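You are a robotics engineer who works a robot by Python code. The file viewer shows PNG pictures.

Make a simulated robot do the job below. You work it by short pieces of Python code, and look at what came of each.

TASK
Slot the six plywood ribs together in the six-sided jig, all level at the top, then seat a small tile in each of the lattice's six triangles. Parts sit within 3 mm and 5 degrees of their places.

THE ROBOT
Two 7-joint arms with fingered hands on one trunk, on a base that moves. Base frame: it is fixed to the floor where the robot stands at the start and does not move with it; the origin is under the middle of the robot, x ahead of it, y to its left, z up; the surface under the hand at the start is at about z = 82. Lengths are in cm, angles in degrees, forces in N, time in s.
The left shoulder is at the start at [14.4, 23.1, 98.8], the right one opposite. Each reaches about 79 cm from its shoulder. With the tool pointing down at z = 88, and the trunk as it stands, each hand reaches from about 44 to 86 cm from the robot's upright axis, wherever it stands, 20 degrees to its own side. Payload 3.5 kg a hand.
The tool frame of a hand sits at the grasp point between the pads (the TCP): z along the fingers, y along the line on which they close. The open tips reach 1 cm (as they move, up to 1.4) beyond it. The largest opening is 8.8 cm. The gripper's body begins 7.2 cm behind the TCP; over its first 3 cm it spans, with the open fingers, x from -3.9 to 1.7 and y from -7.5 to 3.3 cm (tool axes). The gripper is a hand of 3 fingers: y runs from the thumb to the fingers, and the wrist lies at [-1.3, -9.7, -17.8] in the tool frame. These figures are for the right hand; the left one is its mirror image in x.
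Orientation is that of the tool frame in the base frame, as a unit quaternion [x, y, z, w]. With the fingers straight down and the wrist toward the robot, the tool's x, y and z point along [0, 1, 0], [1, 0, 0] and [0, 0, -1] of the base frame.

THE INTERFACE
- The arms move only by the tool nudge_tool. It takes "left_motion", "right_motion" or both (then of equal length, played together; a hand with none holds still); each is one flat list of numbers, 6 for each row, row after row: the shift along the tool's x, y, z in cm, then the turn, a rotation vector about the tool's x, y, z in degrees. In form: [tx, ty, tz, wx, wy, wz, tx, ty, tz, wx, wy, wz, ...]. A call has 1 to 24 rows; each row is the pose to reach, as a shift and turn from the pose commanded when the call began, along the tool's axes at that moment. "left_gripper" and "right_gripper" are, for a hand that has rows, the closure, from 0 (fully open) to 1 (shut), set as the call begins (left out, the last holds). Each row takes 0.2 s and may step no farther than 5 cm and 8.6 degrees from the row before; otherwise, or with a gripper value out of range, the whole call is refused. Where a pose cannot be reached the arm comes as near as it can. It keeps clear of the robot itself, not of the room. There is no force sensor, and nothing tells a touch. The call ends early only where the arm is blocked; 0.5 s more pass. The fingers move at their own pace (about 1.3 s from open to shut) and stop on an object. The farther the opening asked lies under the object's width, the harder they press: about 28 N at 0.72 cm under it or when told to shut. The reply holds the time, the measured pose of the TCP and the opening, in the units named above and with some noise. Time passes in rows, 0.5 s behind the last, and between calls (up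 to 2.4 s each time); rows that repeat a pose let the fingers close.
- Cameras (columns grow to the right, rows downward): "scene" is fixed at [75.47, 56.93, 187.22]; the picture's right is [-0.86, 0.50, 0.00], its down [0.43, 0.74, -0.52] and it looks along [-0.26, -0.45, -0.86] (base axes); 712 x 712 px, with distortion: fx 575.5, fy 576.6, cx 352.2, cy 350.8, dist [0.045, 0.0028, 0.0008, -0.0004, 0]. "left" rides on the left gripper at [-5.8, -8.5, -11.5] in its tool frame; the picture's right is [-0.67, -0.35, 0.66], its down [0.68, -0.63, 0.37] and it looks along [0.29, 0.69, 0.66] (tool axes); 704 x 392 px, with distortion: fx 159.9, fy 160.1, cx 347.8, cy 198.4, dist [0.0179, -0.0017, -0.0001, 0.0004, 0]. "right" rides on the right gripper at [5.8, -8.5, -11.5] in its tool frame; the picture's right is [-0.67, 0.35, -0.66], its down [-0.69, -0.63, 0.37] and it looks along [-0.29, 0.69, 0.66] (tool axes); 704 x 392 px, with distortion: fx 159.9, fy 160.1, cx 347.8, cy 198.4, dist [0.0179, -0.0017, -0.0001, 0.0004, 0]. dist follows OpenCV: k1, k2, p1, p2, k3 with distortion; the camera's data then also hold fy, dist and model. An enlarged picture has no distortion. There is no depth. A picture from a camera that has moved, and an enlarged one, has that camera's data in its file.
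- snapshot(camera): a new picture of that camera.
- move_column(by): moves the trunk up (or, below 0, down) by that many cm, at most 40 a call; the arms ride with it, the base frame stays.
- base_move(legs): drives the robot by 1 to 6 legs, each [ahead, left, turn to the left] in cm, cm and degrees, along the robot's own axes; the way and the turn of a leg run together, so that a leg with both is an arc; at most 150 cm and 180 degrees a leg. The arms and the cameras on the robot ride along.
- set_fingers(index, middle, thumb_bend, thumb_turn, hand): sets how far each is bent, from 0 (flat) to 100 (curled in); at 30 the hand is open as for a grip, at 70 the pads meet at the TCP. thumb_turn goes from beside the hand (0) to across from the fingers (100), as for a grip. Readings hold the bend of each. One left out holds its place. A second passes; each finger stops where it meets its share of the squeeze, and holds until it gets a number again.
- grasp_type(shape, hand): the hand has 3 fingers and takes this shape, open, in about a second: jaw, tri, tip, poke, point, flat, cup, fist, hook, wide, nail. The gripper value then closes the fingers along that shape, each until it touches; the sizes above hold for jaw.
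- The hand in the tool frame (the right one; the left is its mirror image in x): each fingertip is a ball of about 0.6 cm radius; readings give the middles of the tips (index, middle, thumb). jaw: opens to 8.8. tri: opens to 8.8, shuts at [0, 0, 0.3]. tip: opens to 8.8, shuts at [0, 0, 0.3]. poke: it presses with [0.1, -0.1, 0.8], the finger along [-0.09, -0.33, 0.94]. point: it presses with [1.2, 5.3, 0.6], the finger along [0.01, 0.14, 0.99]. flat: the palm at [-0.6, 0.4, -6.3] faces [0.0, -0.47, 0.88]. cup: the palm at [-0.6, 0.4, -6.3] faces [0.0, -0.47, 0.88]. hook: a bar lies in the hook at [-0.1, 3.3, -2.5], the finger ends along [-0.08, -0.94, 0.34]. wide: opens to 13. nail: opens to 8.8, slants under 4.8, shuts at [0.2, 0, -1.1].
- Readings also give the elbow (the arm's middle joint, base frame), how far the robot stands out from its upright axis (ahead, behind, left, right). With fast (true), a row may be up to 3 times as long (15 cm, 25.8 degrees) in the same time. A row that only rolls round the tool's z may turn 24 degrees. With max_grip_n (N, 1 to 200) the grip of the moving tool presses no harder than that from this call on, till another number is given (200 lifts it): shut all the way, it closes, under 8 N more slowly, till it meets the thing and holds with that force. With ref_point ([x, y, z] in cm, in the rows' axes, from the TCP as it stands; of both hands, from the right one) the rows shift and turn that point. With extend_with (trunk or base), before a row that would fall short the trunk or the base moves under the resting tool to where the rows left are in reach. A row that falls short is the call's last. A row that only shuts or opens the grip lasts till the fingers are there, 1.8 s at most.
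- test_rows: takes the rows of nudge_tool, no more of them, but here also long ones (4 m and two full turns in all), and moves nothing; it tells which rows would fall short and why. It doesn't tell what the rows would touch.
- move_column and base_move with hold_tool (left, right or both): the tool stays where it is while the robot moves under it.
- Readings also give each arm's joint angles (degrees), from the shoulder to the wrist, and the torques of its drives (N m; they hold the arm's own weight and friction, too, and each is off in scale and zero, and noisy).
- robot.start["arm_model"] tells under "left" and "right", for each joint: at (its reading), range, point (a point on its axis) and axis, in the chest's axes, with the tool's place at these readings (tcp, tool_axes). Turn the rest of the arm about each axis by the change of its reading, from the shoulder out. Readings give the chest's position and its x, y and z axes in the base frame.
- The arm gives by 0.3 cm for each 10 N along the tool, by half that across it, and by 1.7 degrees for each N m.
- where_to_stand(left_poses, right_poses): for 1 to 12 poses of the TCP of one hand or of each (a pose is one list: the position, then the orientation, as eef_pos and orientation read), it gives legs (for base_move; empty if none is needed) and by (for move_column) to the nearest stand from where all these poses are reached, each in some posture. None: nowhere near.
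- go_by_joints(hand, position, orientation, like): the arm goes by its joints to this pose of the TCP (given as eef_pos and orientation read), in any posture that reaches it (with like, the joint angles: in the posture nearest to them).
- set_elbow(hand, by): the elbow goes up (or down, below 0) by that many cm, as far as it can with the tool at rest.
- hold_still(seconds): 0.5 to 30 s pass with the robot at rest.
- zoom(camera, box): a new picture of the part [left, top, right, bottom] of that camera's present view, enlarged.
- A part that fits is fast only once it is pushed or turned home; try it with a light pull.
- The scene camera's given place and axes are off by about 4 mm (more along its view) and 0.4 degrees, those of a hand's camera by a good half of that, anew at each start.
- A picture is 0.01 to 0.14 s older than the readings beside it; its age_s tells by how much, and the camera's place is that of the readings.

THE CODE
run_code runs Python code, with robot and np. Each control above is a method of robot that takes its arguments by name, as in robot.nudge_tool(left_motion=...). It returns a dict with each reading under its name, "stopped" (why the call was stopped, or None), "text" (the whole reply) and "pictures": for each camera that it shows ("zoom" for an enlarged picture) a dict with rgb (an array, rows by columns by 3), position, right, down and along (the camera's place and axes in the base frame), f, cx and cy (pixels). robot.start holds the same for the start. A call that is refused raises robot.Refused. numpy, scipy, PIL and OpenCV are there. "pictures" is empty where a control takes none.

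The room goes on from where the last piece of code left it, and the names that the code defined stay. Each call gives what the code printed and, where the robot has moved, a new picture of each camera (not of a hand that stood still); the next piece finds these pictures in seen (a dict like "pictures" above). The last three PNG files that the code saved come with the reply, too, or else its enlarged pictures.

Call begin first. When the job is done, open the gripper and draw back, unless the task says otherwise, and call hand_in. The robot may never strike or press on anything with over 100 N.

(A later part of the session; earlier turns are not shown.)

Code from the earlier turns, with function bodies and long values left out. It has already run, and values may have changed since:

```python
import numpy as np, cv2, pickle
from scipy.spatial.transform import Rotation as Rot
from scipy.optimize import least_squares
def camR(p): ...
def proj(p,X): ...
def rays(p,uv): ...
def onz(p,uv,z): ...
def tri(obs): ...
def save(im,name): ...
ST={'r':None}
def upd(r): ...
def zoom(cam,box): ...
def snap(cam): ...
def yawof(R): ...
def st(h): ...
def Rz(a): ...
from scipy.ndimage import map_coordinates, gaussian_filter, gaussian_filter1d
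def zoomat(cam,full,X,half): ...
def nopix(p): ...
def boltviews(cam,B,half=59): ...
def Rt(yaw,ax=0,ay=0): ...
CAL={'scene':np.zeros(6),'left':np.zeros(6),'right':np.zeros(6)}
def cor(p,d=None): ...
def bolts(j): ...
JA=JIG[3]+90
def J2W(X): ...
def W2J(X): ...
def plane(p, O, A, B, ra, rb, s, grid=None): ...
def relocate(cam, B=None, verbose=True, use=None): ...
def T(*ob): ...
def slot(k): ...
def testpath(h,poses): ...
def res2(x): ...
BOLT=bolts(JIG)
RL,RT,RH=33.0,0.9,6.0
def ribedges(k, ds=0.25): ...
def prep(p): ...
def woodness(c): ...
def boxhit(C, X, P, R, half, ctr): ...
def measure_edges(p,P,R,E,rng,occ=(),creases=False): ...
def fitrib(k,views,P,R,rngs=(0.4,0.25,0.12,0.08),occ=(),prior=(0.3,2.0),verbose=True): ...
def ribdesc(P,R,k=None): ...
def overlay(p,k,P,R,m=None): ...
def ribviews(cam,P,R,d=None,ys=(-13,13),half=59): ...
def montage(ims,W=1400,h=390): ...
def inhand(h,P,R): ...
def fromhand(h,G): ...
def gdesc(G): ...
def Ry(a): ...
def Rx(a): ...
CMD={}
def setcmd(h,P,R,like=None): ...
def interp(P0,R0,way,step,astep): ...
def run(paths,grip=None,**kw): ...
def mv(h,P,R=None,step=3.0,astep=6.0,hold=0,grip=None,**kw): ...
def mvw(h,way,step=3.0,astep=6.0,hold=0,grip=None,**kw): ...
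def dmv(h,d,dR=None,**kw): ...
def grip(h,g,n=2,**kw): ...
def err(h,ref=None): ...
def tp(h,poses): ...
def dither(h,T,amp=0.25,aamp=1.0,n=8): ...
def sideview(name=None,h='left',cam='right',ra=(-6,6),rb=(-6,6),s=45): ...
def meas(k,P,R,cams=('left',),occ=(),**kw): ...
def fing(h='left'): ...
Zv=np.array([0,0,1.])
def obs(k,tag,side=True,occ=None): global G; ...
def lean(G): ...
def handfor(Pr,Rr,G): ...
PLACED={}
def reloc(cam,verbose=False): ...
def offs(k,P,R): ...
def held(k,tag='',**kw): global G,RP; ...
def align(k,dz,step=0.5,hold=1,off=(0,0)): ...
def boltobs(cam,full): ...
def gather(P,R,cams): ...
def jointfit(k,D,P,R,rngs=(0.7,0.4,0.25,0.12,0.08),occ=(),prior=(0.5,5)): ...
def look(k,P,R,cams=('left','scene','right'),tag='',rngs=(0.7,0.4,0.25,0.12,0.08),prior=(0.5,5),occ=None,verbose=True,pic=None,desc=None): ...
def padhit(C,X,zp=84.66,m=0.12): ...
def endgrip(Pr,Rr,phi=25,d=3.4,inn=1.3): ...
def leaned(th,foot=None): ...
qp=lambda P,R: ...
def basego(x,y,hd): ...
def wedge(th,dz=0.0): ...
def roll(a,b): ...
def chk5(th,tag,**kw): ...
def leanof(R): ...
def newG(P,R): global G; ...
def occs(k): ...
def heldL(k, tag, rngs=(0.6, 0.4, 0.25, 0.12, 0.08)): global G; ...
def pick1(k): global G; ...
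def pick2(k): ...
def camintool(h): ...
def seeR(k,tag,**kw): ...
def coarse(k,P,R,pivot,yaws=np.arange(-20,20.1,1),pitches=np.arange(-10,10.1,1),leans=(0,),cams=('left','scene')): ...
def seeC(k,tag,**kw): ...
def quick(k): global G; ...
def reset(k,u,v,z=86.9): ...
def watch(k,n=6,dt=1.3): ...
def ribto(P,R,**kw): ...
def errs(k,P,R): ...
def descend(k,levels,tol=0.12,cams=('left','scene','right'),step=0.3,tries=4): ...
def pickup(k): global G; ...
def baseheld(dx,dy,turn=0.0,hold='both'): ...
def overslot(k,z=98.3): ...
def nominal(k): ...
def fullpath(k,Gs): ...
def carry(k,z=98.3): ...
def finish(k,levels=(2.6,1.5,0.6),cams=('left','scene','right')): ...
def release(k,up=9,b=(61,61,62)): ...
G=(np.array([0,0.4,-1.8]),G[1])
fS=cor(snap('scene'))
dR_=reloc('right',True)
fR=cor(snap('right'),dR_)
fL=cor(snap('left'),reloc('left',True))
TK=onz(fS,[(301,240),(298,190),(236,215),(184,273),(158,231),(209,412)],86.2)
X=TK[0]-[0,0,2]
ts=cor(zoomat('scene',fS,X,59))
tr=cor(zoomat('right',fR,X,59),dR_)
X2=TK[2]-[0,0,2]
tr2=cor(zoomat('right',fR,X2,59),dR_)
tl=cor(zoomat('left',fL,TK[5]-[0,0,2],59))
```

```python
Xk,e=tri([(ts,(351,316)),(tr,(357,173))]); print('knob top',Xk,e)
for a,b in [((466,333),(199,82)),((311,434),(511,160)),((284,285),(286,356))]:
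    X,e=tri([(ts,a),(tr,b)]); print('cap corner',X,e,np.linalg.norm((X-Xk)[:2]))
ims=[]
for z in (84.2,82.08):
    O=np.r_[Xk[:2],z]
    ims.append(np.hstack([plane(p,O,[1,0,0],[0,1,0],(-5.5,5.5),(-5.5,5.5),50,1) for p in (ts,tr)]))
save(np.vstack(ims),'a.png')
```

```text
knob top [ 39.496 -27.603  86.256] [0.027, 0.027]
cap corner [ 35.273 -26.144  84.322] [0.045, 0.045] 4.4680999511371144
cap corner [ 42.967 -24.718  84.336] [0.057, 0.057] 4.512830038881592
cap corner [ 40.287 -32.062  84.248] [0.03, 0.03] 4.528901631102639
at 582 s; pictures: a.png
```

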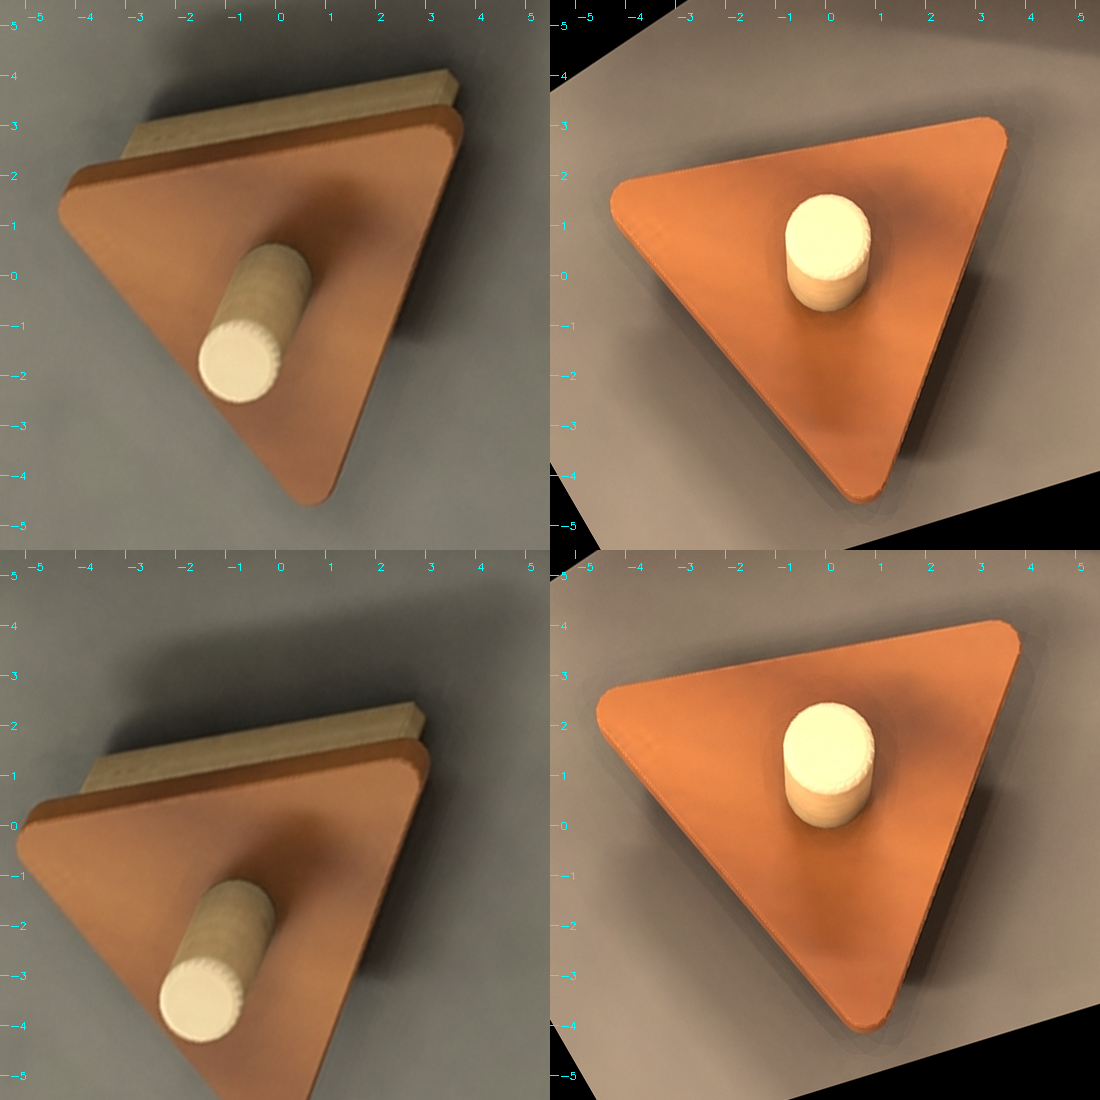

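```python
lib17=r'''
CAPR,CAPT=2.55,0.4
def tileedges(ds=0.15):
    E=[]; ez=np.array([0,0,1.])
    for a in (60,180,300):   # a corner points along +x
        n=Rz(a)[:,0]; t=Rz(a)[:,1]
        for s in np.arange(-3.3,3.31,ds):
            E.append((n*CAPR+t*s,t,n,ez,0)); E.append((n*CAPR+t*s-ez*CAPT,t,n,-ez,1))
    return [np.array([e[i] for e in E],float) for i in range(5)]
def orange(c):
    R_,G_,B_=c[...,0]+1,c[...,1]+1,c[...,2]+1
    return (R_>G_*1.48)&(R_>B_*2.2)&(R_>55)
def tmeasure(p,P,R,E,rng):
    global woodness
    w=woodness; woodness=orange
    try: m=measure_edges(p,P,R,E,rng,[PLACED[j] for j in PLACED])
    finally: woodness=w
    return m
def tgather(P,cams,bolts=True):
    out={}
    for cam in cams:
        full=cor(snap(cam)); d=np.linalg.norm(P-full['position'])
        half=59 if cam=='scene' else float(np.clip(160*11/d,59,150))
        p=zoomat(cam,full,P,half)
        if p is None: continue
        out[cam]=([prep(p)],boltobs(cam,full) if cam!='scene' and bolts and cam in BCAMS else [])
    return out
BCAMS=('left','right')
def tilefit(D,P,R,rngs=(0.6,0.35,0.2,0.1,0.07),prior=(0.5,8),flat=False):
    E=tileedges(); P0,R0=P.copy(),R.copy(); cams=list(D); x=np.zeros(7+6*len(cams))
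    def ps(x): return P0+R0@x[:3],R0@Rot.from_rotvec(np.radians(x[3:6])).as_matrix()
    def bres(cam,d):
        out=[]
        for i,p,uv in D[cam][1]:
            q=cor(p,CAL[cam]+d); v=BOLT[i]-q['position']; dist=np.linalg.norm(v)
            out+=list((v/dist-rays(q,uv)[0])*dist/0.006)
        return np.r_[out,d/(np.array([.1]*3+[.12]*3) if cam!='scene' else 0.001)*2]
    for ci,cam in enumerate(cams):
        if D[cam][1]: x[7+6*ci:13+6*ci]=least_squares(lambda d:bres(cam,d),np.zeros(6)).x
    pw=np.array([prior[0]]*3+[prior[1]]*3,float)
    if flat: pw[2]=0.003; pw[3:5]=0.01
    for rng in rngs:
        P,R=ps(x); MM=[]; cnt={}
        for ci,cam in enumerate(cams):
            d=CAL[cam]+x[7+6*ci:13+6*ci]; cnt[cam]=0
            for p in D[cam][0]:
                q=cor(p,d); m=tmeasure(q,P,R,E,rng)
                if m is None or not len(m[0]): continue
                MM.append((ci,nopix(p),m[0],m[2]@camR(q).T,np.sqrt(0.012**2+(0.5*m[3])**2))); cnt[cam]+=len(m[0])
        def eres(x):
            P,R=ps(x); out=[]
            for ci,p,idx,Nc,sg in MM:
                q=cor(p,CAL[cams[ci]]+x[7+6*ci:13+6*ci]); N=Nc@np.array([q['right'],q['down'],q['along']])
                out.append((((E[0][idx]@R.T+P-q['position'])*N).sum(1)+x[6])/sg)
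            return np.concatenate(out)
        c=max(1.0,rng*10)
        def rs(x):
            e=eres(x); e=np.sign(e)*c*np.sqrt(np.log1p((e/c)**2))
            return np.concatenate([e,x[:6]/pw*2,[x[6]/BSIG]]+[bres(cam,x[7+6*ci:13+6*ci]) for ci,cam in enumerate(cams)])
        x=least_squares(rs,x,max_nfev=12).x
    P,R=ps(x); e=eres(x)
    VW=[cor(p,CAL[cam]+x[7+6*ci:13+6*ci]) for ci,cam in enumerate(cams) for p in D[cam][0]]
    info=' '.join('%s:%d/%db'%(cam[0],cnt[cam],len(D[cam][1])) for cam in cams)+' inl %.2f bias %.3f'%(np.mean(np.abs(e)<2.5),x[6])
    return P,R,VW,info
BSIG=0.05
def toverlay(p,P,R):
    im=p['rgb'].copy(); E=tileedges(0.4); X=E[0]@R.T+P; V=p['position']-X
    vis=(((E[2]@R.T)*V).sum(1)>0)|(((E[3]@R.T)*V).sum(1)>0)
    for u in proj(p,X[vis]):
        if np.abs(u).max()<3000: cv2.circle(im,(int(u[0]*16),int(u[1]*16)),22,(0,0,255),-1,cv2.LINE_AA,4)
    return im
def tdesc(P,R):
    ang=np.degrees(np.arctan2(R[1,0],R[0,0])); e=np.degrees(Rot.from_matrix(R@Rz(ang).T).as_rotvec())
    return 'P %s yaw %.2f tilt %s'%(P.round(2),ang,e[:2].round(2))
def tileinit(p,X,z=84.3):
    s=20; im=plane(p,np.r_[X[:2],z],[1,0,0],[0,1,0],(-6,6),(-6,6),s); m=orange(im.astype(float)).astype(np.float32)
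    best=None
    for a in range(0,120,2):
        t=np.zeros((200,200),np.float32); pts=np.array([[100+s*2*CAPR*np.cos(b),100-s*2*CAPR*np.sin(b)] for b in np.radians(a+np.array([0,120,240]))])
        cv2.fillPoly(t,[pts.round().astype(np.int32)],1); r=cv2.matchTemplate(m,t,cv2.TM_CCOEFF); j=np.unravel_index(r.argmax(),r.shape)
        if best is None or r.max()>best[0]: best=(r.max(),a,j)
    _,a,j=best
    return np.array([X[0]+(j[1]+100)/s-6,X[1]+6-(j[0]+100)/s,z]),Rz(a)
'''
open('lib17.py','w').write(lib17); exec(lib17)
TILE={}; ims=[]
for i,X in enumerate(TK):
    D=tgather(X-[0,0,2],('scene','right') if i<5 else ('scene','left','right'),bolts=(i in (0,5)))
    P,R=tileinit(cor(D['scene'][0][0]),X)
    P,R,VW,info=tilefit(D,P,R,flat=(i not in (0,5))); TILE[i]=(P,R); print(i,tdesc(P,R),info)
    ims+=[toverlay(p,P,R) for p in VW[:2]]
save(montage(ims,h=250),'a.png')
```

```text
0 P [ 39.52 -27.58  84.23] yaw 40.04 tilt [0.42 0.04] s:45/0b r:90/3b inl 1.00 bias -0.001
1 P [ 32.5  -42.22  84.3 ] yaw 33.78 tilt [0. 0.] s:7/0b r:0/0b inl 1.00 bias -0.042
2 P [ 49.38 -41.89  84.3 ] yaw 60.40 tilt [-0. -0.] s:90/0b r:128/0b inl 1.00 bias -0.018
3 P [ 66.72 -32.06  84.3 ] yaw 112.26 tilt [0. 0.] s:90/0b r:74/0b inl 1.00 bias 0.000
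4 P [ 66.69 -47.32  84.3 ] yaw 58.88 tilt [-0.  0.] s:78/0b r:94/0b inl 1.00 bias 0.001
5 P [75.58  2.09 84.17] yaw 94.11 tilt [-0.42 -2.  ] s:80/0b l:88/3b r:17/3b inl 1.00 bias -0.014
at 582 s; pictures: a.png
```

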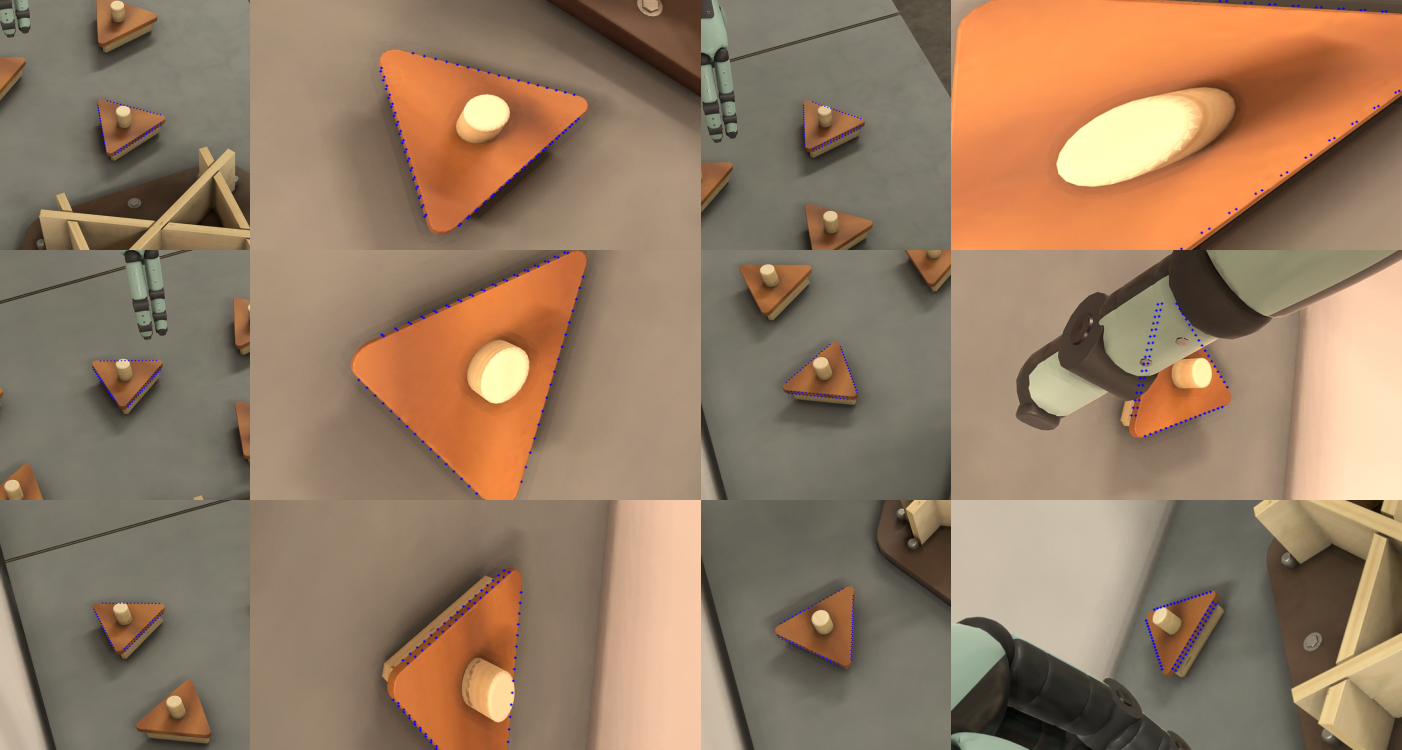

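```python
lib17=lib17.replace("(R_>G_*1.48)&(R_>B_*2.2)&(R_>55)","(R_>G_*1.36)&(R_>B_*1.8)&(R_>50)").replace("' inl %.2f bias %.3f'%(np.mean(np.abs(e)<2.5),x[6])","' inl %.2f rms %.2f bias %.3f'%(np.mean(np.abs(e)<2.5),np.sqrt(np.mean(np.minimum(e**2,9))),x[6])")
exec(lib17)
DD={i:tgather(TILE[i][0],('scene','left','right')) for i in (0,5)}
for CAPT in (0.4,0.5,0.6):
    for i in (0,5):
        P,R,VW,info=tilefit(DD[i],TILE[i][0],Rz(np.degrees(np.arctan2(TILE[i][1][1,0],TILE[i][1][0,0]))),rngs=(0.25,0.12,0.07)); print(CAPT,i,tdesc(P,R),info)
p=VW[1]; n=R@Rz(60)[:,0]
for a in (60,180,300):
    n=R@Rz(a)[:,0]; t_=R@Rz(a)[:,1]; v=p['position']-P
    if n@v/np.linalg.norm(v)>0.4:
        save(np.vstack([plane(p,np.r_[(P+n*r_)[:2],0],t_,[0,0,1],(-5,5),(81.6,85),80,0.5) for r_ in (2.55,2.0)]),'a.png')
```

```text
0.4 0 P [ 39.51 -27.58  84.27] yaw 40.01 tilt [-0.63 -0.05] s:45/0b l:21/3b r:55/3b inl 1.00 rms 0.29 bias -0.008
0.4 5 P [75.52  2.16 84.23] yaw 93.80 tilt [-0.15 -0.51] s:135/0b l:84/3b r:20/3b inl 1.00 rms 0.22 bias 0.001
0.5 0 P [ 39.55 -27.61  84.31] yaw 40.02 tilt [-0.23  0.09] s:89/0b l:108/3b r:90/3b inl 1.00 rms 0.23 bias 0.001
0.5 5 P [75.52  2.17 84.28] yaw 93.77 tilt [ 0.   -0.38] s:130/0b l:116/3b r:21/3b inl 1.00 rms 0.19 bias -0.008
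0.6 0 P [ 39.55 -27.62  84.36] yaw 40.04 tilt [ 0.03 -0.01] s:67/0b l:93/3b r:60/3b inl 1.00 rms 0.17 bias -0.011
0.6 5 P [75.51  2.18 84.35] yaw 93.66 tilt [-0.05 -0.11] s:61/0b l:55/3b r:12/3b inl 1.00 rms 0.15 bias -0.017
at 582 s; pictures: a.png
```

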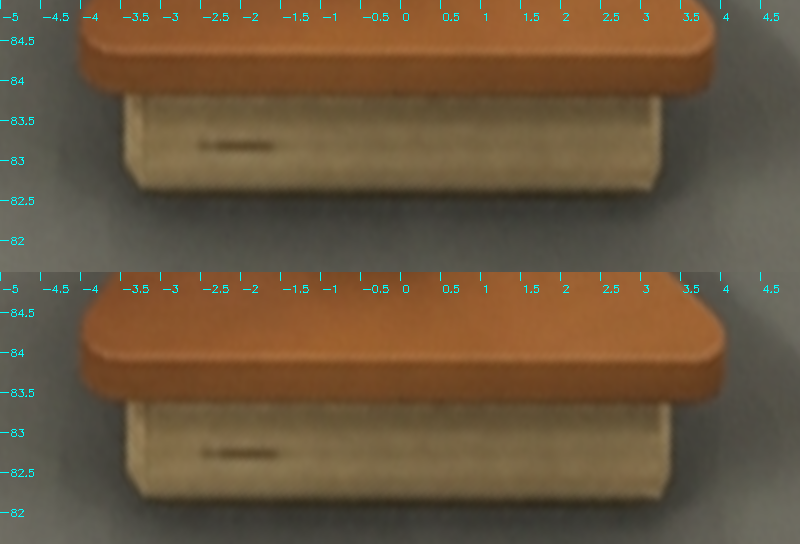

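```python
src=open('lib8.py').read(); i0=src.index('def measure_edges'); i1=src.index('def fitrib')
MAGT=0.8; exec(src[i0:i1].replace('mag[n,j]>1.5','mag[n,j]>MAGT'))
CAPT=0.52; CAPR=2.56; BSIG=0.01
lib18=r'''
ZT=84.33; ZSEAT=89.78+0.52
def hole(j): return J2W(10.39*Rz(60*j)[:,0])+[0,0,ZSEAT],JA+60*j
def wrap(a,m=120): return (a+m/2)%m-m/2
def tyaw(R): return float(np.degrees(np.arctan2(R[1,0],R[0,0])))
TS={}
def tlook(P,R,cams=('scene','left','right'),tag='',pic=None,bolts=True,j=None,**kw):
    P,R,VW,info=tilefit(tgather(P,cams,bolts),P,R,**kw)
    print(tag,'t',ST['r']['t'],tdesc(P,R) if j is None else toffs(j,P,R),info)
    if pic: save(montage([toverlay(p,P,R) for p in VW],h=330,W=1500),pic)
    return P,R
def terr(j,P,R):
    c,y=hole(j); ang=tyaw(R); tl=np.degrees(Rot.from_matrix(R@Rz(ang).T).as_rotvec())[:2]
    return P-c,(P+R@[0,0,-2.23])-(c+[0,0,-2.23]),wrap(ang-y),tl
def toffs(j,P,R):
    a,b,y,tl=terr(j,P,R); return 'cap %s foot %s yaw %.2f tilt %s'%(a.round(2),b[:2].round(2),y,tl.round(2))
def tsee(h,tag,**kw):
    G=TS['G']; P,R=tlook(CMD[h][0]+CMD[h][1]@G[0],CMD[h][1]@G[1],tag=tag,**kw)
    TS['G']=(CMD[h][1].T@(P-CMD[h][0]),CMD[h][1].T@R); TS['P']=(P,R); return P,R
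def fset(h,i,m,t):
    r=upd(robot.set_fingers(index=i,middle=m,thumb_bend=t,hand=h)); return r
def tpick(h,i,yaw,nums=(65,65,69)):
    P,R=TILE[i]; Rh=Rt(yaw); sx=1 if h=='left' else -1
    way=[(np.r_[CMD[h][0][:2],max(98,CMD[h][0][2])],CMD[h][1]),(np.r_[P[:2],98],Rh),(np.r_[P[:2],91],Rh),(np.r_[P[:2],85.6],Rh)]
    t_=tp(h,way); assert t_.startswith('every'),t_
    fset(h,55,55,55); mvw(h,way[:3],hold=1)
    P,R=tlook(np.r_[P[:2],ZT],Rz(tyaw(R)),cams=('scene',h),tag='table',bolts=False,flat=True); TILE[i]=(P,R)
    c=P+[0,0,1.3]-Rh@[0.15*sx,0.1,0]
    mv(h,c+[0,0,2.5],step=1.5); mv(h,c,step=0.6,hold=1)
    TS['G']=(Rh.T@(P-c),Rh.T@R)
    fset(h,*nums); upd(robot.hold_still(seconds=1)); fing(h)
    tsee(h,'closed',bolts=False,rngs=(0.8,0.5,0.3,0.15,0.08),prior=(0.5,12))
    dmv(h,1.0*Zv,step=0.3,hold=1); upd(robot.hold_still(seconds=1)); fing(h)
    P,R=tsee(h,'up 1',bolts=False,rngs=(0.8,0.5,0.3,0.15,0.08),prior=(0.5,12),pic='a.png'); print('in hand',TS['G'][0])
    return abs(P[2]-ZT-1)<0.35
def tto(h,j,dz,step=0.3,astep=2.0,hold=1,test=False,z=None):
    c,y=hole(j); P,R=TS['P']; y=tyaw(R)+wrap(y-tyaw(R))
    Ph,Rh=handfor(c+[0,0,dz],Rz(y),TS['G'])
    if test: return Ph,Rh
    return mv(h,Ph,Rh,step=step,astep=astep,hold=hold)
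def tcarry(h,j,dz=6.0):
    a=tto(h,j,dz,test=True); up=(np.r_[CMD[h][0][:2],a[0][2]],CMD[h][1])
    t_=tp(h,[up,a,tto(h,j,0,test=True)]); assert t_.startswith('every'),t_
    mv(h,*up,step=1.2); mv(h,*a,step=1.5,astep=3,hold=2); st(h); fing(h)
    return tsee(h,'over',j=j,rngs=(0.8,0.5,0.3,0.15,0.08),prior=(0.5,12),pic='a.png')
def tinsert(h,j,levels=(2.7,2.1,1.3,0.5)):
    for dz in levels:
        for n in range(4):
            tto(h,j,dz,step=0.6 if dz>2.5 else 0.25); P,R=tsee(h,'%.1f'%dz,j=j); a,b,y,tl=terr(j,P,R)
            if a[2]-dz>0.35 or (n>0 and np.abs(tl).max()>4): print('HUNG'); return False
            if np.abs(b[:2]).max()<0.12 and abs(y)<1.5 and np.abs(tl).max()<2: break
        else: print('not converged'); return False
    tto(h,j,-0.08,step=0.2); P,R=tsee(h,'0',j=j,pic='a.png'); a,b,y,tl=terr(j,P,R)
    return a[2]<0.2 and np.abs(tl).max()<2.5
def trelease(h,j):
    fset(h,57,57,57); fing(h); dmv(h,3*Zv,step=0.6); dmv(h,5*Zv,step=2,hold=1)
    SEAT[j]=tlook(*TS['P'],tag='free',j=j,pic='a.png')
SEAT={}
'''
open('lib18.py','w').write(lib18); exec(lib18)
ok=tpick('left',5,-35); print(ok); st('left')
```

```text
Traceback (most recent call last):
  File "code94", line 65, in <module>
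    ok=tpick('left',5,-35); print(ok); st('left')
AssertionError: left hand would fall short: row 2, 3, 4 (row 2: the arm is stretched; short by 5.7 cm and 1.0 degrees; the last pose is in reach with the trunk moved by -15.0 cm; with extend_with the robot looks for a place from which the rows are in reach)
at 582 s; pictures: scene
```

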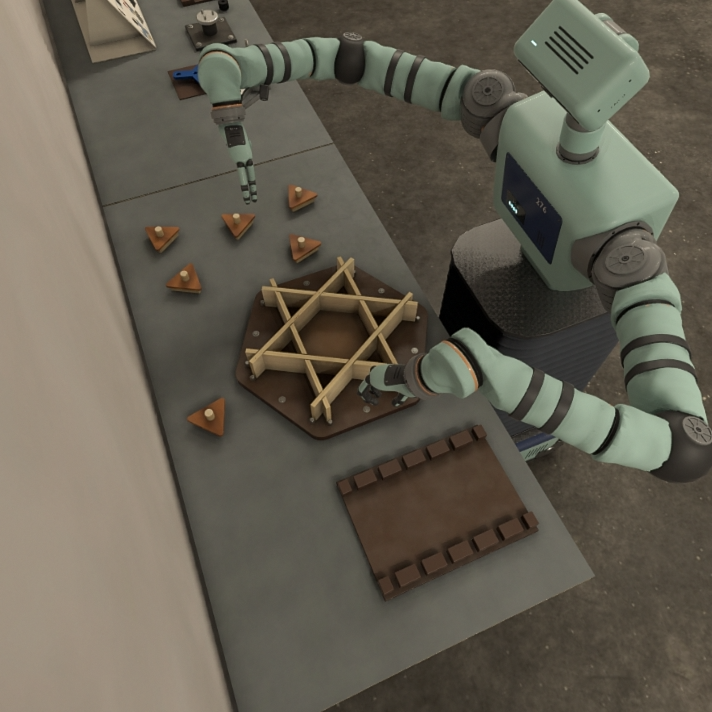

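```python
bx,by,bh=ST['r']['robot x, y, heading']; d=Rz(-bh)@[-0.5-bx,-2-by,0]
baseheld(d[0],d[1]); 
r=upd(robot.move_column(by=-10,hold_tool='both')); print(r['stopped'],r['chest position']); upd(robot.hold_still(seconds=1.5))
st('left'); st('right')
setcmd('left',[56,22,104],Rt(-35)); setcmd('right',[54,-30,104],Rt(68))
st('left'); st('right')
print(tp('left',[(np.array([75.5,2.2,98]),Rt(-30)),(np.array([75.5,2.2,85.6]),Rt(-30))]))
```

```text
None [-1.26, -1.94, -8.5]
None [5.6, -2.73, 101.91]
left t 590.4 P [ 50.03  24.22 104.19] yaw -44.72 tilt [ 0.09 -0.21] w 1.64 q [75.1, 114.2, -31.2, 112.1, 147.0, -81.1, 16.7] elb [20.64, 47.07, 112.95]
right t 590.4 P [ 47.98 -31.78 104.01] yaw 72.05 tilt [-0.13 -0.1 ] w 8.78 q [94.7, 77.4, -39.4, 92.0, -93.0, 108.5, 111.9] elb [23.52, -52.09, 107.66]
left t 592.7 P [ 55.95  21.97 104.05] yaw -34.97 tilt [-0.05  0.1 ] w 1.66 q [91.1, 98.3, -43.1, 105.8, 131.4, -89.1, 36.2] elb [28.0, 45.41, 110.66]
right t 592.7 P [ 54.05 -30.05 103.95] yaw 67.99 tilt [-0.09  0.13] w 8.78 q [103.7, 69.4, -50.9, 79.3, -94.3, 104.4, 112.3] elb [27.39, -49.26, 109.32]
every row is in reach
at 593 s; pictures: scene, right, left
```

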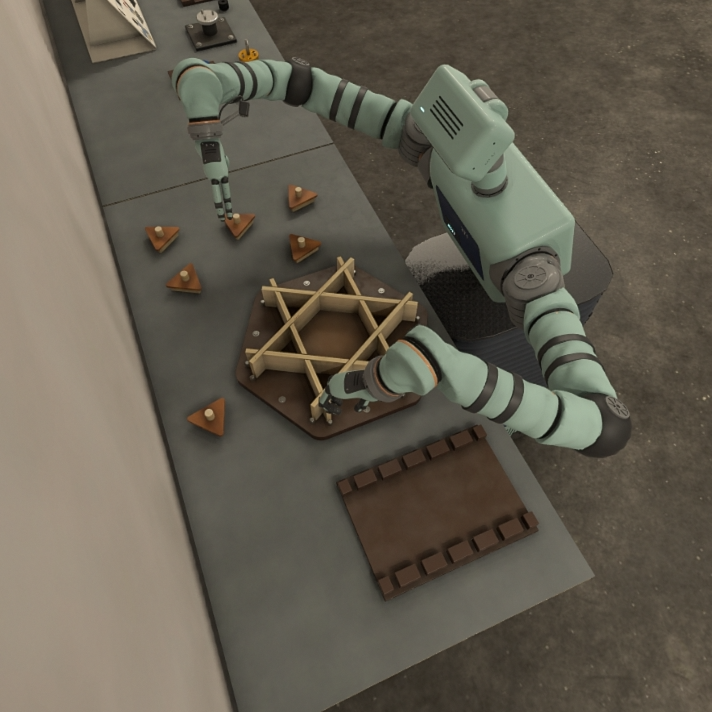

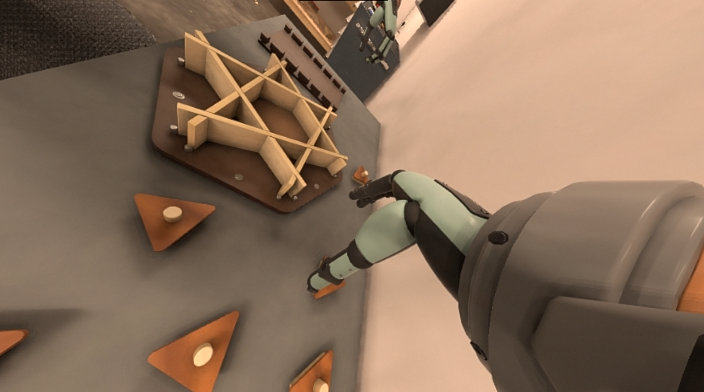

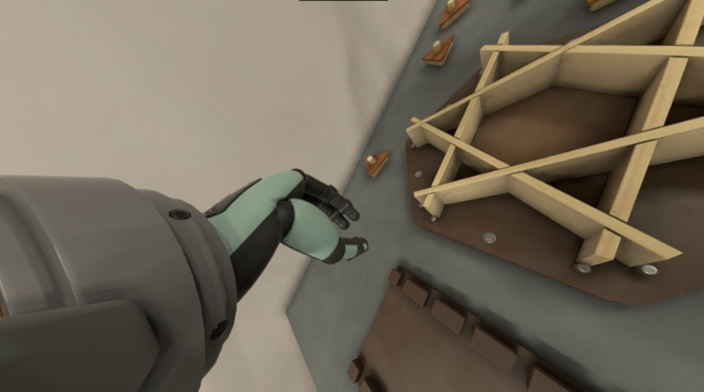

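```python
ok=tpick('left',5,-30); print(ok); st('left')
```

```text
table t 597.1 P [75.52  2.19 84.33] yaw 93.64 tilt [0. 0.] s:86/0b l:102/0b inl 1.00 rms 0.18 bias -0.018
  w 0.71 [[-0.46, 1.15, 0.44], [1.04, 1.2, 0.3], [0.09, -0.99, 0.31]] [65.0, 65.0, 69.0, 100.0]
closed t 602.2 P [75.63  2.07 84.16] yaw 100.63 tilt [0.34 0.1 ] s:78/0b l:92/0b r:55/0b inl 1.00 rms 0.27 bias -0.007
  w 0.74 [[-0.46, 1.15, 0.44], [1.04, 1.2, 0.3], [0.11, -1.05, 0.31]] [65.0, 65.0, 69.0, 100.0]
up 1 t 604.2 P [75.67  2.32 85.33] yaw 101.21 tilt [ 1.05 -3.76] s:37/0b l:46/0b r:53/0b inl 0.99 rms 0.46 bias -0.025
in hand [0.334 0.166 1.305]
True
left t 604.2 P [75.42  2.08 86.56] yaw -30.00 tilt [-0.1  -0.06] w 0.74 q [95.4, 44.7, -57.1, 60.5, 92.4, -73.6, 34.8] elb [44.18, 25.29, 100.92]
at 604 s; pictures: scene, left, a.png
```

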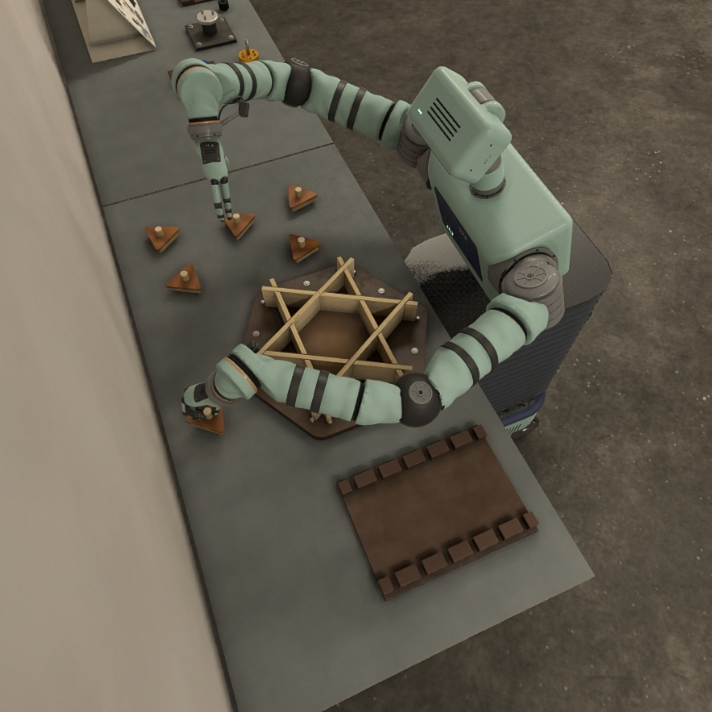

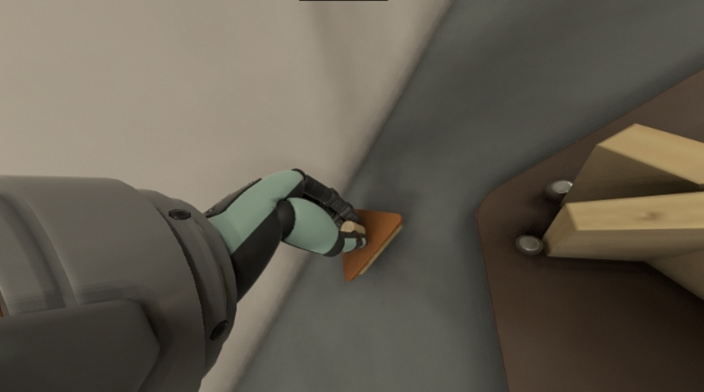

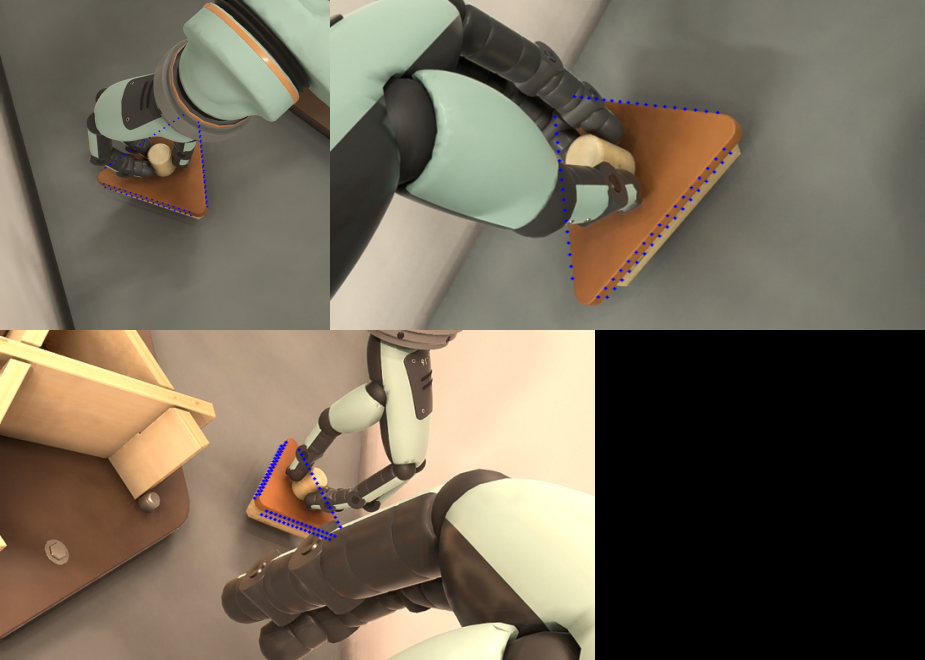

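```python
lib19=r'''
from scipy.ndimage import uniform_filter1d
def tmeasure(p,P,R,E,rng):
    X=E[0]@R.T+P; D=E[1]@R.T; V=p['position']-X; dist=np.linalg.norm(V,axis=1); V=V/dist[:,None]
    f1=((E[2]@R.T)*V).sum(1); f2=((E[3]@R.T)*V).sum(1)
    ok=((f1>0)!=(f2>0))&(-V@p['along']>0.1)
    for (Po,Ro) in PLACED.values(): ok&=~boxhit(p['position'],X,Po,Ro,np.array([RT/2,RL/2,RH/2-0.1]),np.array([0,0,-RH/2]))
    uv=proj(p,X); H,W=p['rgb'].shape[:2]; ok&=(uv[:,0]>6)&(uv[:,0]<W-7)&(uv[:,1]>6)&(uv[:,1]<H-7)
    idx=np.where(ok)[0]
    if not len(idx): return None
    X,D,V,dist=X[idx],D[idx],V[idx],dist[idx]
    N=np.cross(D,V); N/=np.linalg.norm(N,axis=1,keepdims=True); N*=np.sign((N*((E[2][idx]+E[3][idx])@R.T)).sum(1))[:,None]
    ts=np.arange(-rng-0.18,rng+0.1801,0.01); pr=0
    for da in (-0.06,0,0.06):
        U_=proj(p,(X[:,None]+da*D[:,None]+ts[None,:,None]*N[:,None]).reshape(-1,3)).reshape(len(X),len(ts),2)
        pr=pr+np.stack([map_coordinates(c,[U_[...,1],U_[...,0]],order=1,mode='nearest') for c in p['fl']],-1)/3
    mag=np.linalg.norm(np.gradient(gaussian_filter1d(pr,1.2,axis=1),axis=1),axis=2)
    o=uniform_filter1d((pr[...,0]-pr[...,1])/(pr[...,0]+pr[...,1]+8),9,axis=1); oi=np.roll(o,11,axis=1); oo=np.roll(o,-11,axis=1)
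    sat=np.roll(uniform_filter1d((pr[...,0]+4)/(pr[...,2]+4),9,axis=1),11,axis=1)
    sc=mag*np.clip((oi-oo-0.03)/0.1,0,1)*(oi>0.17)*(sat>2.0)*np.exp(-0.5*(ts/(rng*0.9))**2); sc[:,:17]=0; sc[:,-17:]=0
    j=np.clip(sc.argmax(1),5,len(ts)-6); n=np.arange(len(j)); s0=sc[n,j]
    w=np.stack([mag[n,j+d] for d in range(-4,5)],1); dj=w.argmax(1)-4; j=j+dj
    good=(s0>0.3)&(np.abs(dj)<4)
    Y=X+ts[j][:,None]*N
    Nn=np.cross(D,p['position']-Y); Nn/=np.linalg.norm(Nn,axis=1,keepdims=True); Nn*=np.sign((Nn*N).sum(1))[:,None]
    return idx[good],Y[good],Nn[good],dist[good]/p['f']
'''
open('lib19.py','w').write(lib19); exec(lib19)
P,R=tsee('left','refit',bolts=False,rngs=(0.8,0.5,0.3,0.15,0.08),prior=(0.5,12),pic='a.png'); print(TS['G'][0])
for i in range(5):
    TILE[i]=tlook(np.r_[TILE[i][0][:2],ZT],Rz(tyaw(TILE[i][1])),cams=('scene',),tag='T%d'%i,flat=True)
```

```text
refit t 604.2 P [75.72  2.39 85.32] yaw 100.77 tilt [ 0.55 -2.05] s:82/0b l:91/0b r:83/0b inl 0.96 rms 0.65 bias -0.016
[0.42  0.176 1.307]
T0 t 604.2 P [ 39.52 -27.59  84.33] yaw 40.10 tilt [ 0. -0.] s:127/0b inl 1.00 rms 0.33 bias -0.023
T1 t 604.2 P [ 32.42 -42.32  84.33] yaw 34.10 tilt [0. 0.] s:122/0b inl 1.00 rms 0.38 bias -0.027
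T2 t 604.2 P [ 49.35 -41.99  84.33] yaw 60.45 tilt [ 0. -0.] s:105/0b inl 1.00 rms 0.27 bias -0.018
T3 t 604.2 P [ 66.68 -32.08  84.33] yaw 112.38 tilt [0. 0.] s:134/0b inl 1.00 rms 0.23 bias -0.025
T4 t 604.2 P [ 66.71 -47.35  84.33] yaw 58.76 tilt [0. 0.] s:114/0b inl 1.00 rms 0.72 bias -0.027
at 604 s; pictures: a.png
```

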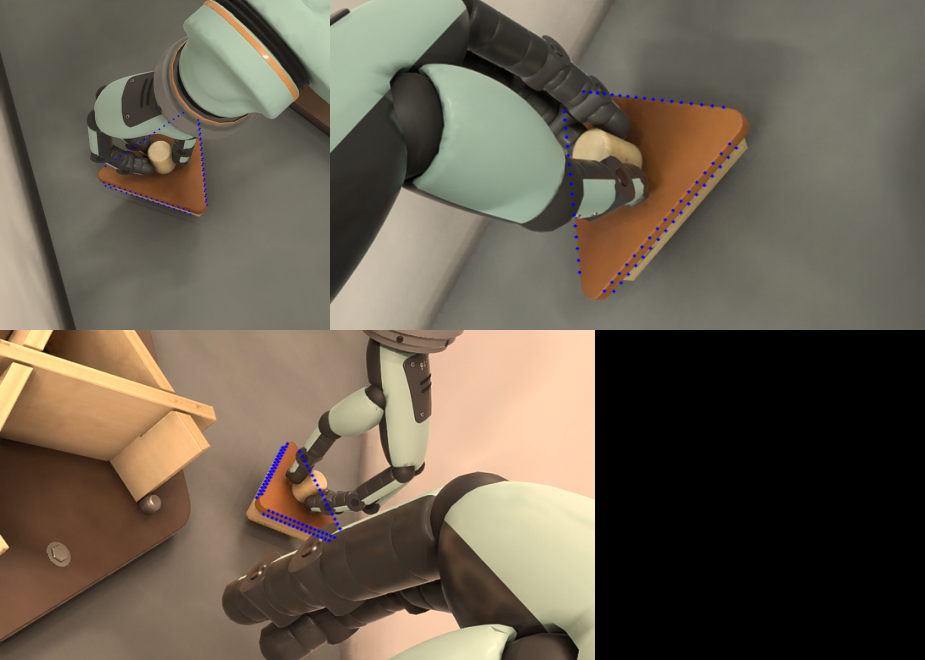

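```python
P,R=tcarry('left',0); print(TS['G'][0])
```

```text
left t 610.0 P [56.02 -2.32 97.67] yaw -18.57 tilt [ 1.52 -1.73] w 0.74 q [112.6, 59.6, -65.7, 108.5, 106.3, -99.3, 96.6] elb [42.05, 30.28, 110.84]
  w 0.74 [[-0.46, 1.15, 0.44], [1.04, 1.2, 0.3], [0.11, -1.05, 0.31]] [65.0, 65.0, 69.0, 100.0]
over t 610.0 cap [-0.1   0.04  6.1 ] foot [-0.1   0.06] yaw 0.69 tilt [0.42 0.09] s:88/0b l:91/2b r:101/3b inl 0.99 rms 0.42 bias -0.025
[0.423 0.066 1.21 ]
at 610 s; pictures: scene, left, a.png
```

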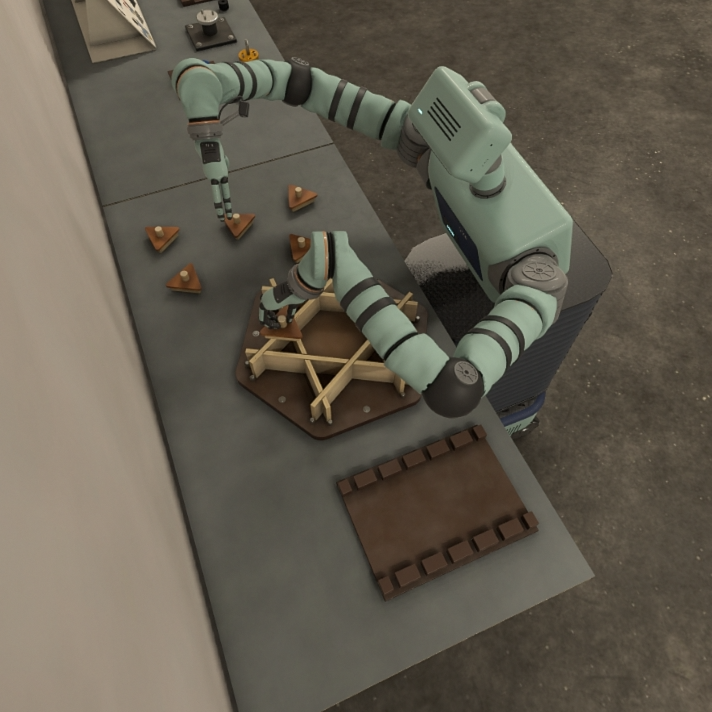

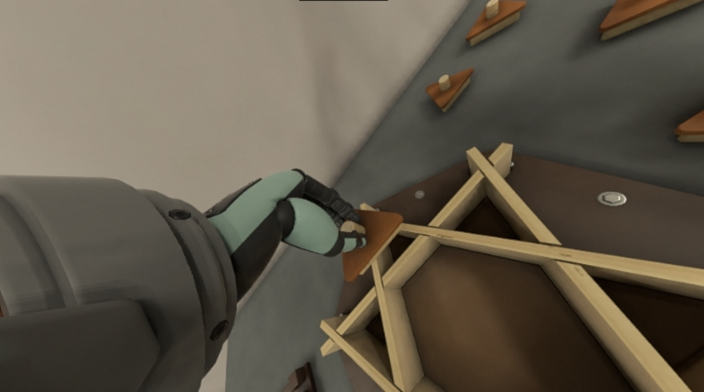

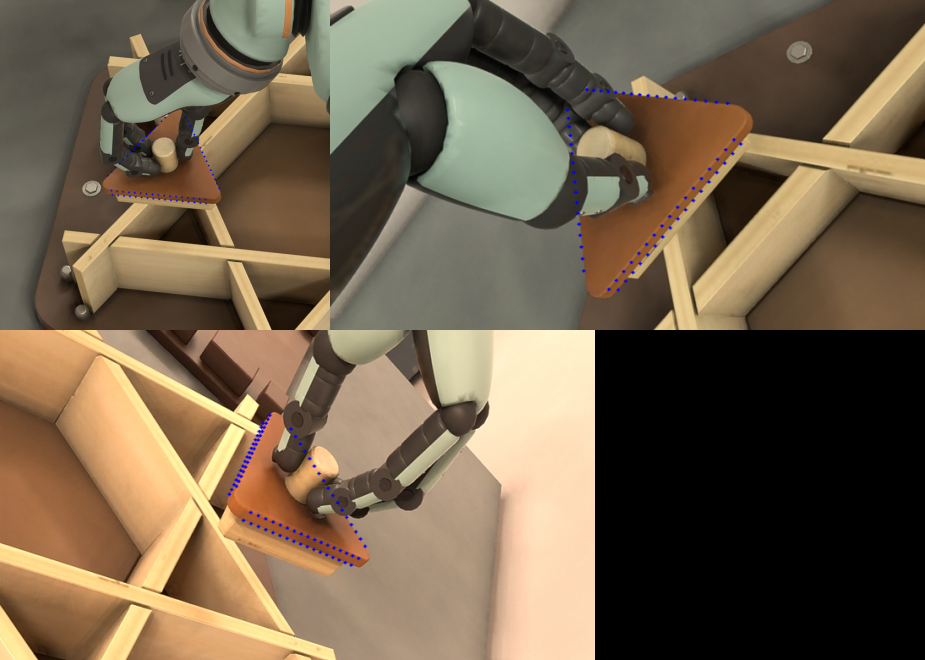

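```python
ok=tinsert('left',0,levels=(2.6,2.0,1.2,0.5)); print(ok)
if ok: trelease('left',0)
```

```text
2.6 t 611.6 cap [-0.08 -0.08  2.56] foot [-0.07 -0.06] yaw 0.14 tilt [ 0.28 -0.03] s:85/0b l:91/2b r:100/3b inl 0.99 rms 0.77 bias -0.022
2.0 t 612.5 cap [ 0.07 -0.1   2.05] foot [ 0.07 -0.09] yaw -0.10 tilt [0.15 0.12] s:90/0b l:91/2b r:99/3b inl 0.86 rms 1.15 bias -0.029
1.2 t 613.8 cap [-0.02  0.03  1.19] foot [-0.03  0.02] yaw -0.30 tilt [-0.2  0.5] s:82/0b l:91/3b r:97/3b inl 0.98 rms 0.74 bias -0.015
0.5 t 614.7 cap [-0.03 -0.02  0.54] foot [-0.02 -0.03] yaw 0.17 tilt [-0.13 -0.4 ] s:84/0b l:91/3b r:98/3b inl 0.99 rms 0.51 bias -0.025
0 t 615.8 cap [0.03 0.08 0.03] foot [0.03 0.08] yaw 0.21 tilt [-0.04 -0.06] s:86/0b l:91/3b r:100/3b inl 1.00 rms 0.24 bias -0.018
True
  w 3.07 [[-0.48, 1.98, 0.38], [1.01, 2.01, 0.33], [0.27, -2.51, 0.14]] [57.0, 57.0, 56.0, 100.0]
free t 619.5 cap [0.02 0.08 0.03] foot [0.02 0.08] yaw 0.18 tilt [0.01 0.03] s:135/0b l:135/3b r:120/3b inl 1.00 rms 0.29 bias -0.020
at 620 s; pictures: scene, left, a.png
```

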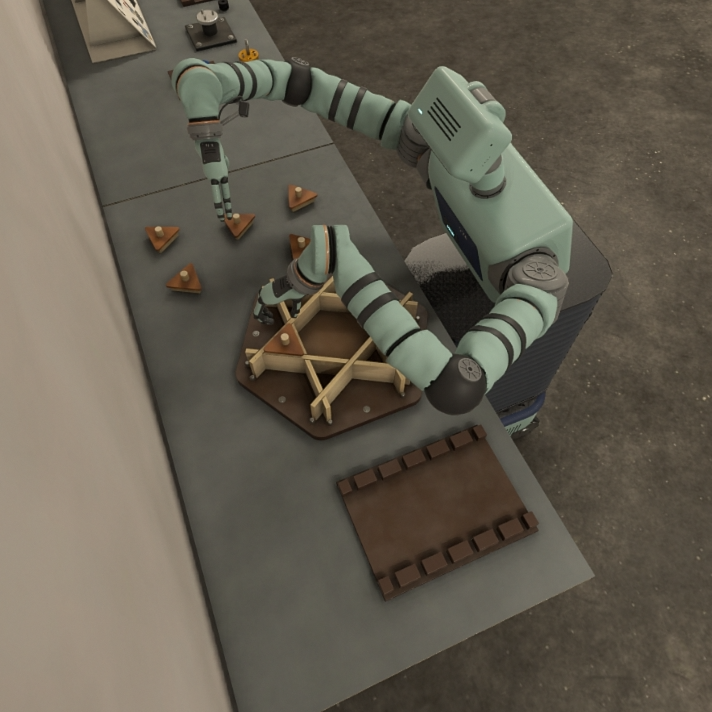

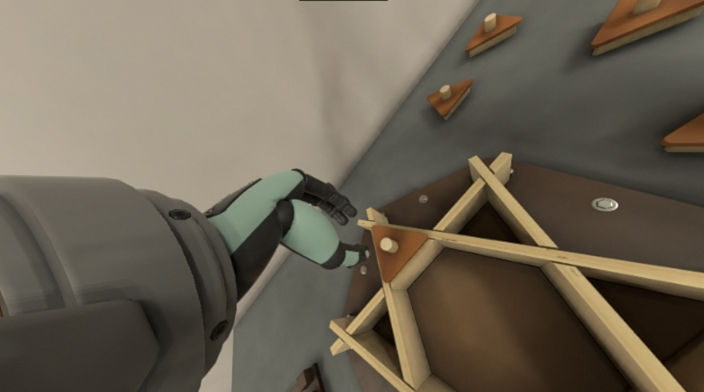

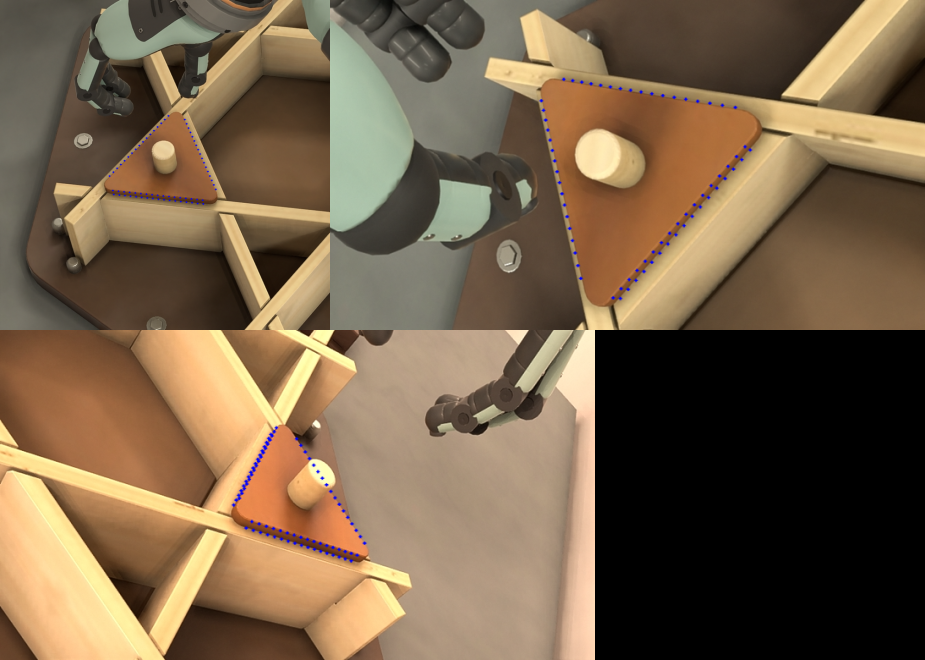

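```python
way=[(CMD['left'][0]+[0,0,5],CMD['left'][1]),(np.array([54,30,105.]),Rt(-75))]; t_=tp('left',way); print(t_)
assert t_.startswith('every'); mvw('left',way); st('left')
ASSIGN=[(4,1),(3,2),(2,3),(0,5),(1,4)]
def planyaw(i,j,yaws=(40,55,70,85,100)):
    P,R=TILE[i]; c,y=hole(j); d=wrap(y-tyaw(R)); out=[]
    for yw in yaws:
        t_=tp('right',[(np.r_[P[:2],98],Rt(yw)),(np.r_[P[:2],85.6],Rt(yw)),(np.r_[P[:2],97.7],Rt(yw)),(c+[0,0,7.3],Rt(yw+d)),(c+[0,0,1.2],Rt(yw+d))])
        out.append((yw,'ok' if t_.startswith('every') else t_[28:75]))
    print(i,j,'turn %.0f'%d,out)
for i,j in ASSIGN: planyaw(i,j)
```

```text
every row is in reach
left t 623.2 P [ 54.08  30.12 105.2 ] yaw -74.71 tilt [-0.27  0.31] w 2.89 q [67.0, 85.2, -4.0, 82.6, 163.9, -132.7, 10.0] elb [31.22, 44.79, 104.41]
4 1 turn -7 [(40, ' row 1, 2, 3, 4, 5 (row 1: the arm is stretched'), (55, ' row 1, 2, 3, 4 (row 1: the arm is stretched; s'), (70, ' row 1, 2, 3, 4 (row 1: the arm is stretched; s'), (85, ' row 1, 2, 3, 4 (row 1: the arm is stretched; s'), (100, ' row 1, 2, 3, 4 (row 1: the arm is stretched; s')]
3 2 turn -0 [(40, ' row 4, 5 (row 4: joint 5, 7 at its end (1 is a'), (55, ' row 5 (row 5: joint 5, 7 at its end (1 is at t'), (70, ' row 1, 3 (row 1: the arm is stretched; short b'), (85, ' row 1, 2, 3 (row 1: the arm is stretched; shor'), (100, ' row 1, 2, 3, 4 (row 1: the arm is stretched; s')]
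2 3 turn -8 [(40, ' row 4, 5 (row 4: joint 5, 7 at its end (1 is a'), (55, ' row 4, 5 (row 4: joint 5, 7 at its end (1 is a'), (70, 'ok'), (85, 'ok'), (100, 'ok')]
0 5 turn 12 [(40, 'ok'), (55, 'ok'), (70, 'ok'), (85, 'ok'), (100, 'ok')]
1 4 turn -42 [(40, ' row 4, 5 (row 4: joint 4, 5, 7 at its end (1 i'), (55, ' row 4, 5 (row 4: joint 5, 7 at its end (1 is a'), (70, ' row 4, 5 (row 4: joint 5, 7 at its end (1 is a'), (85, 'ok'), (100, 'ok')]
at 623 s; pictures: scene, left
```

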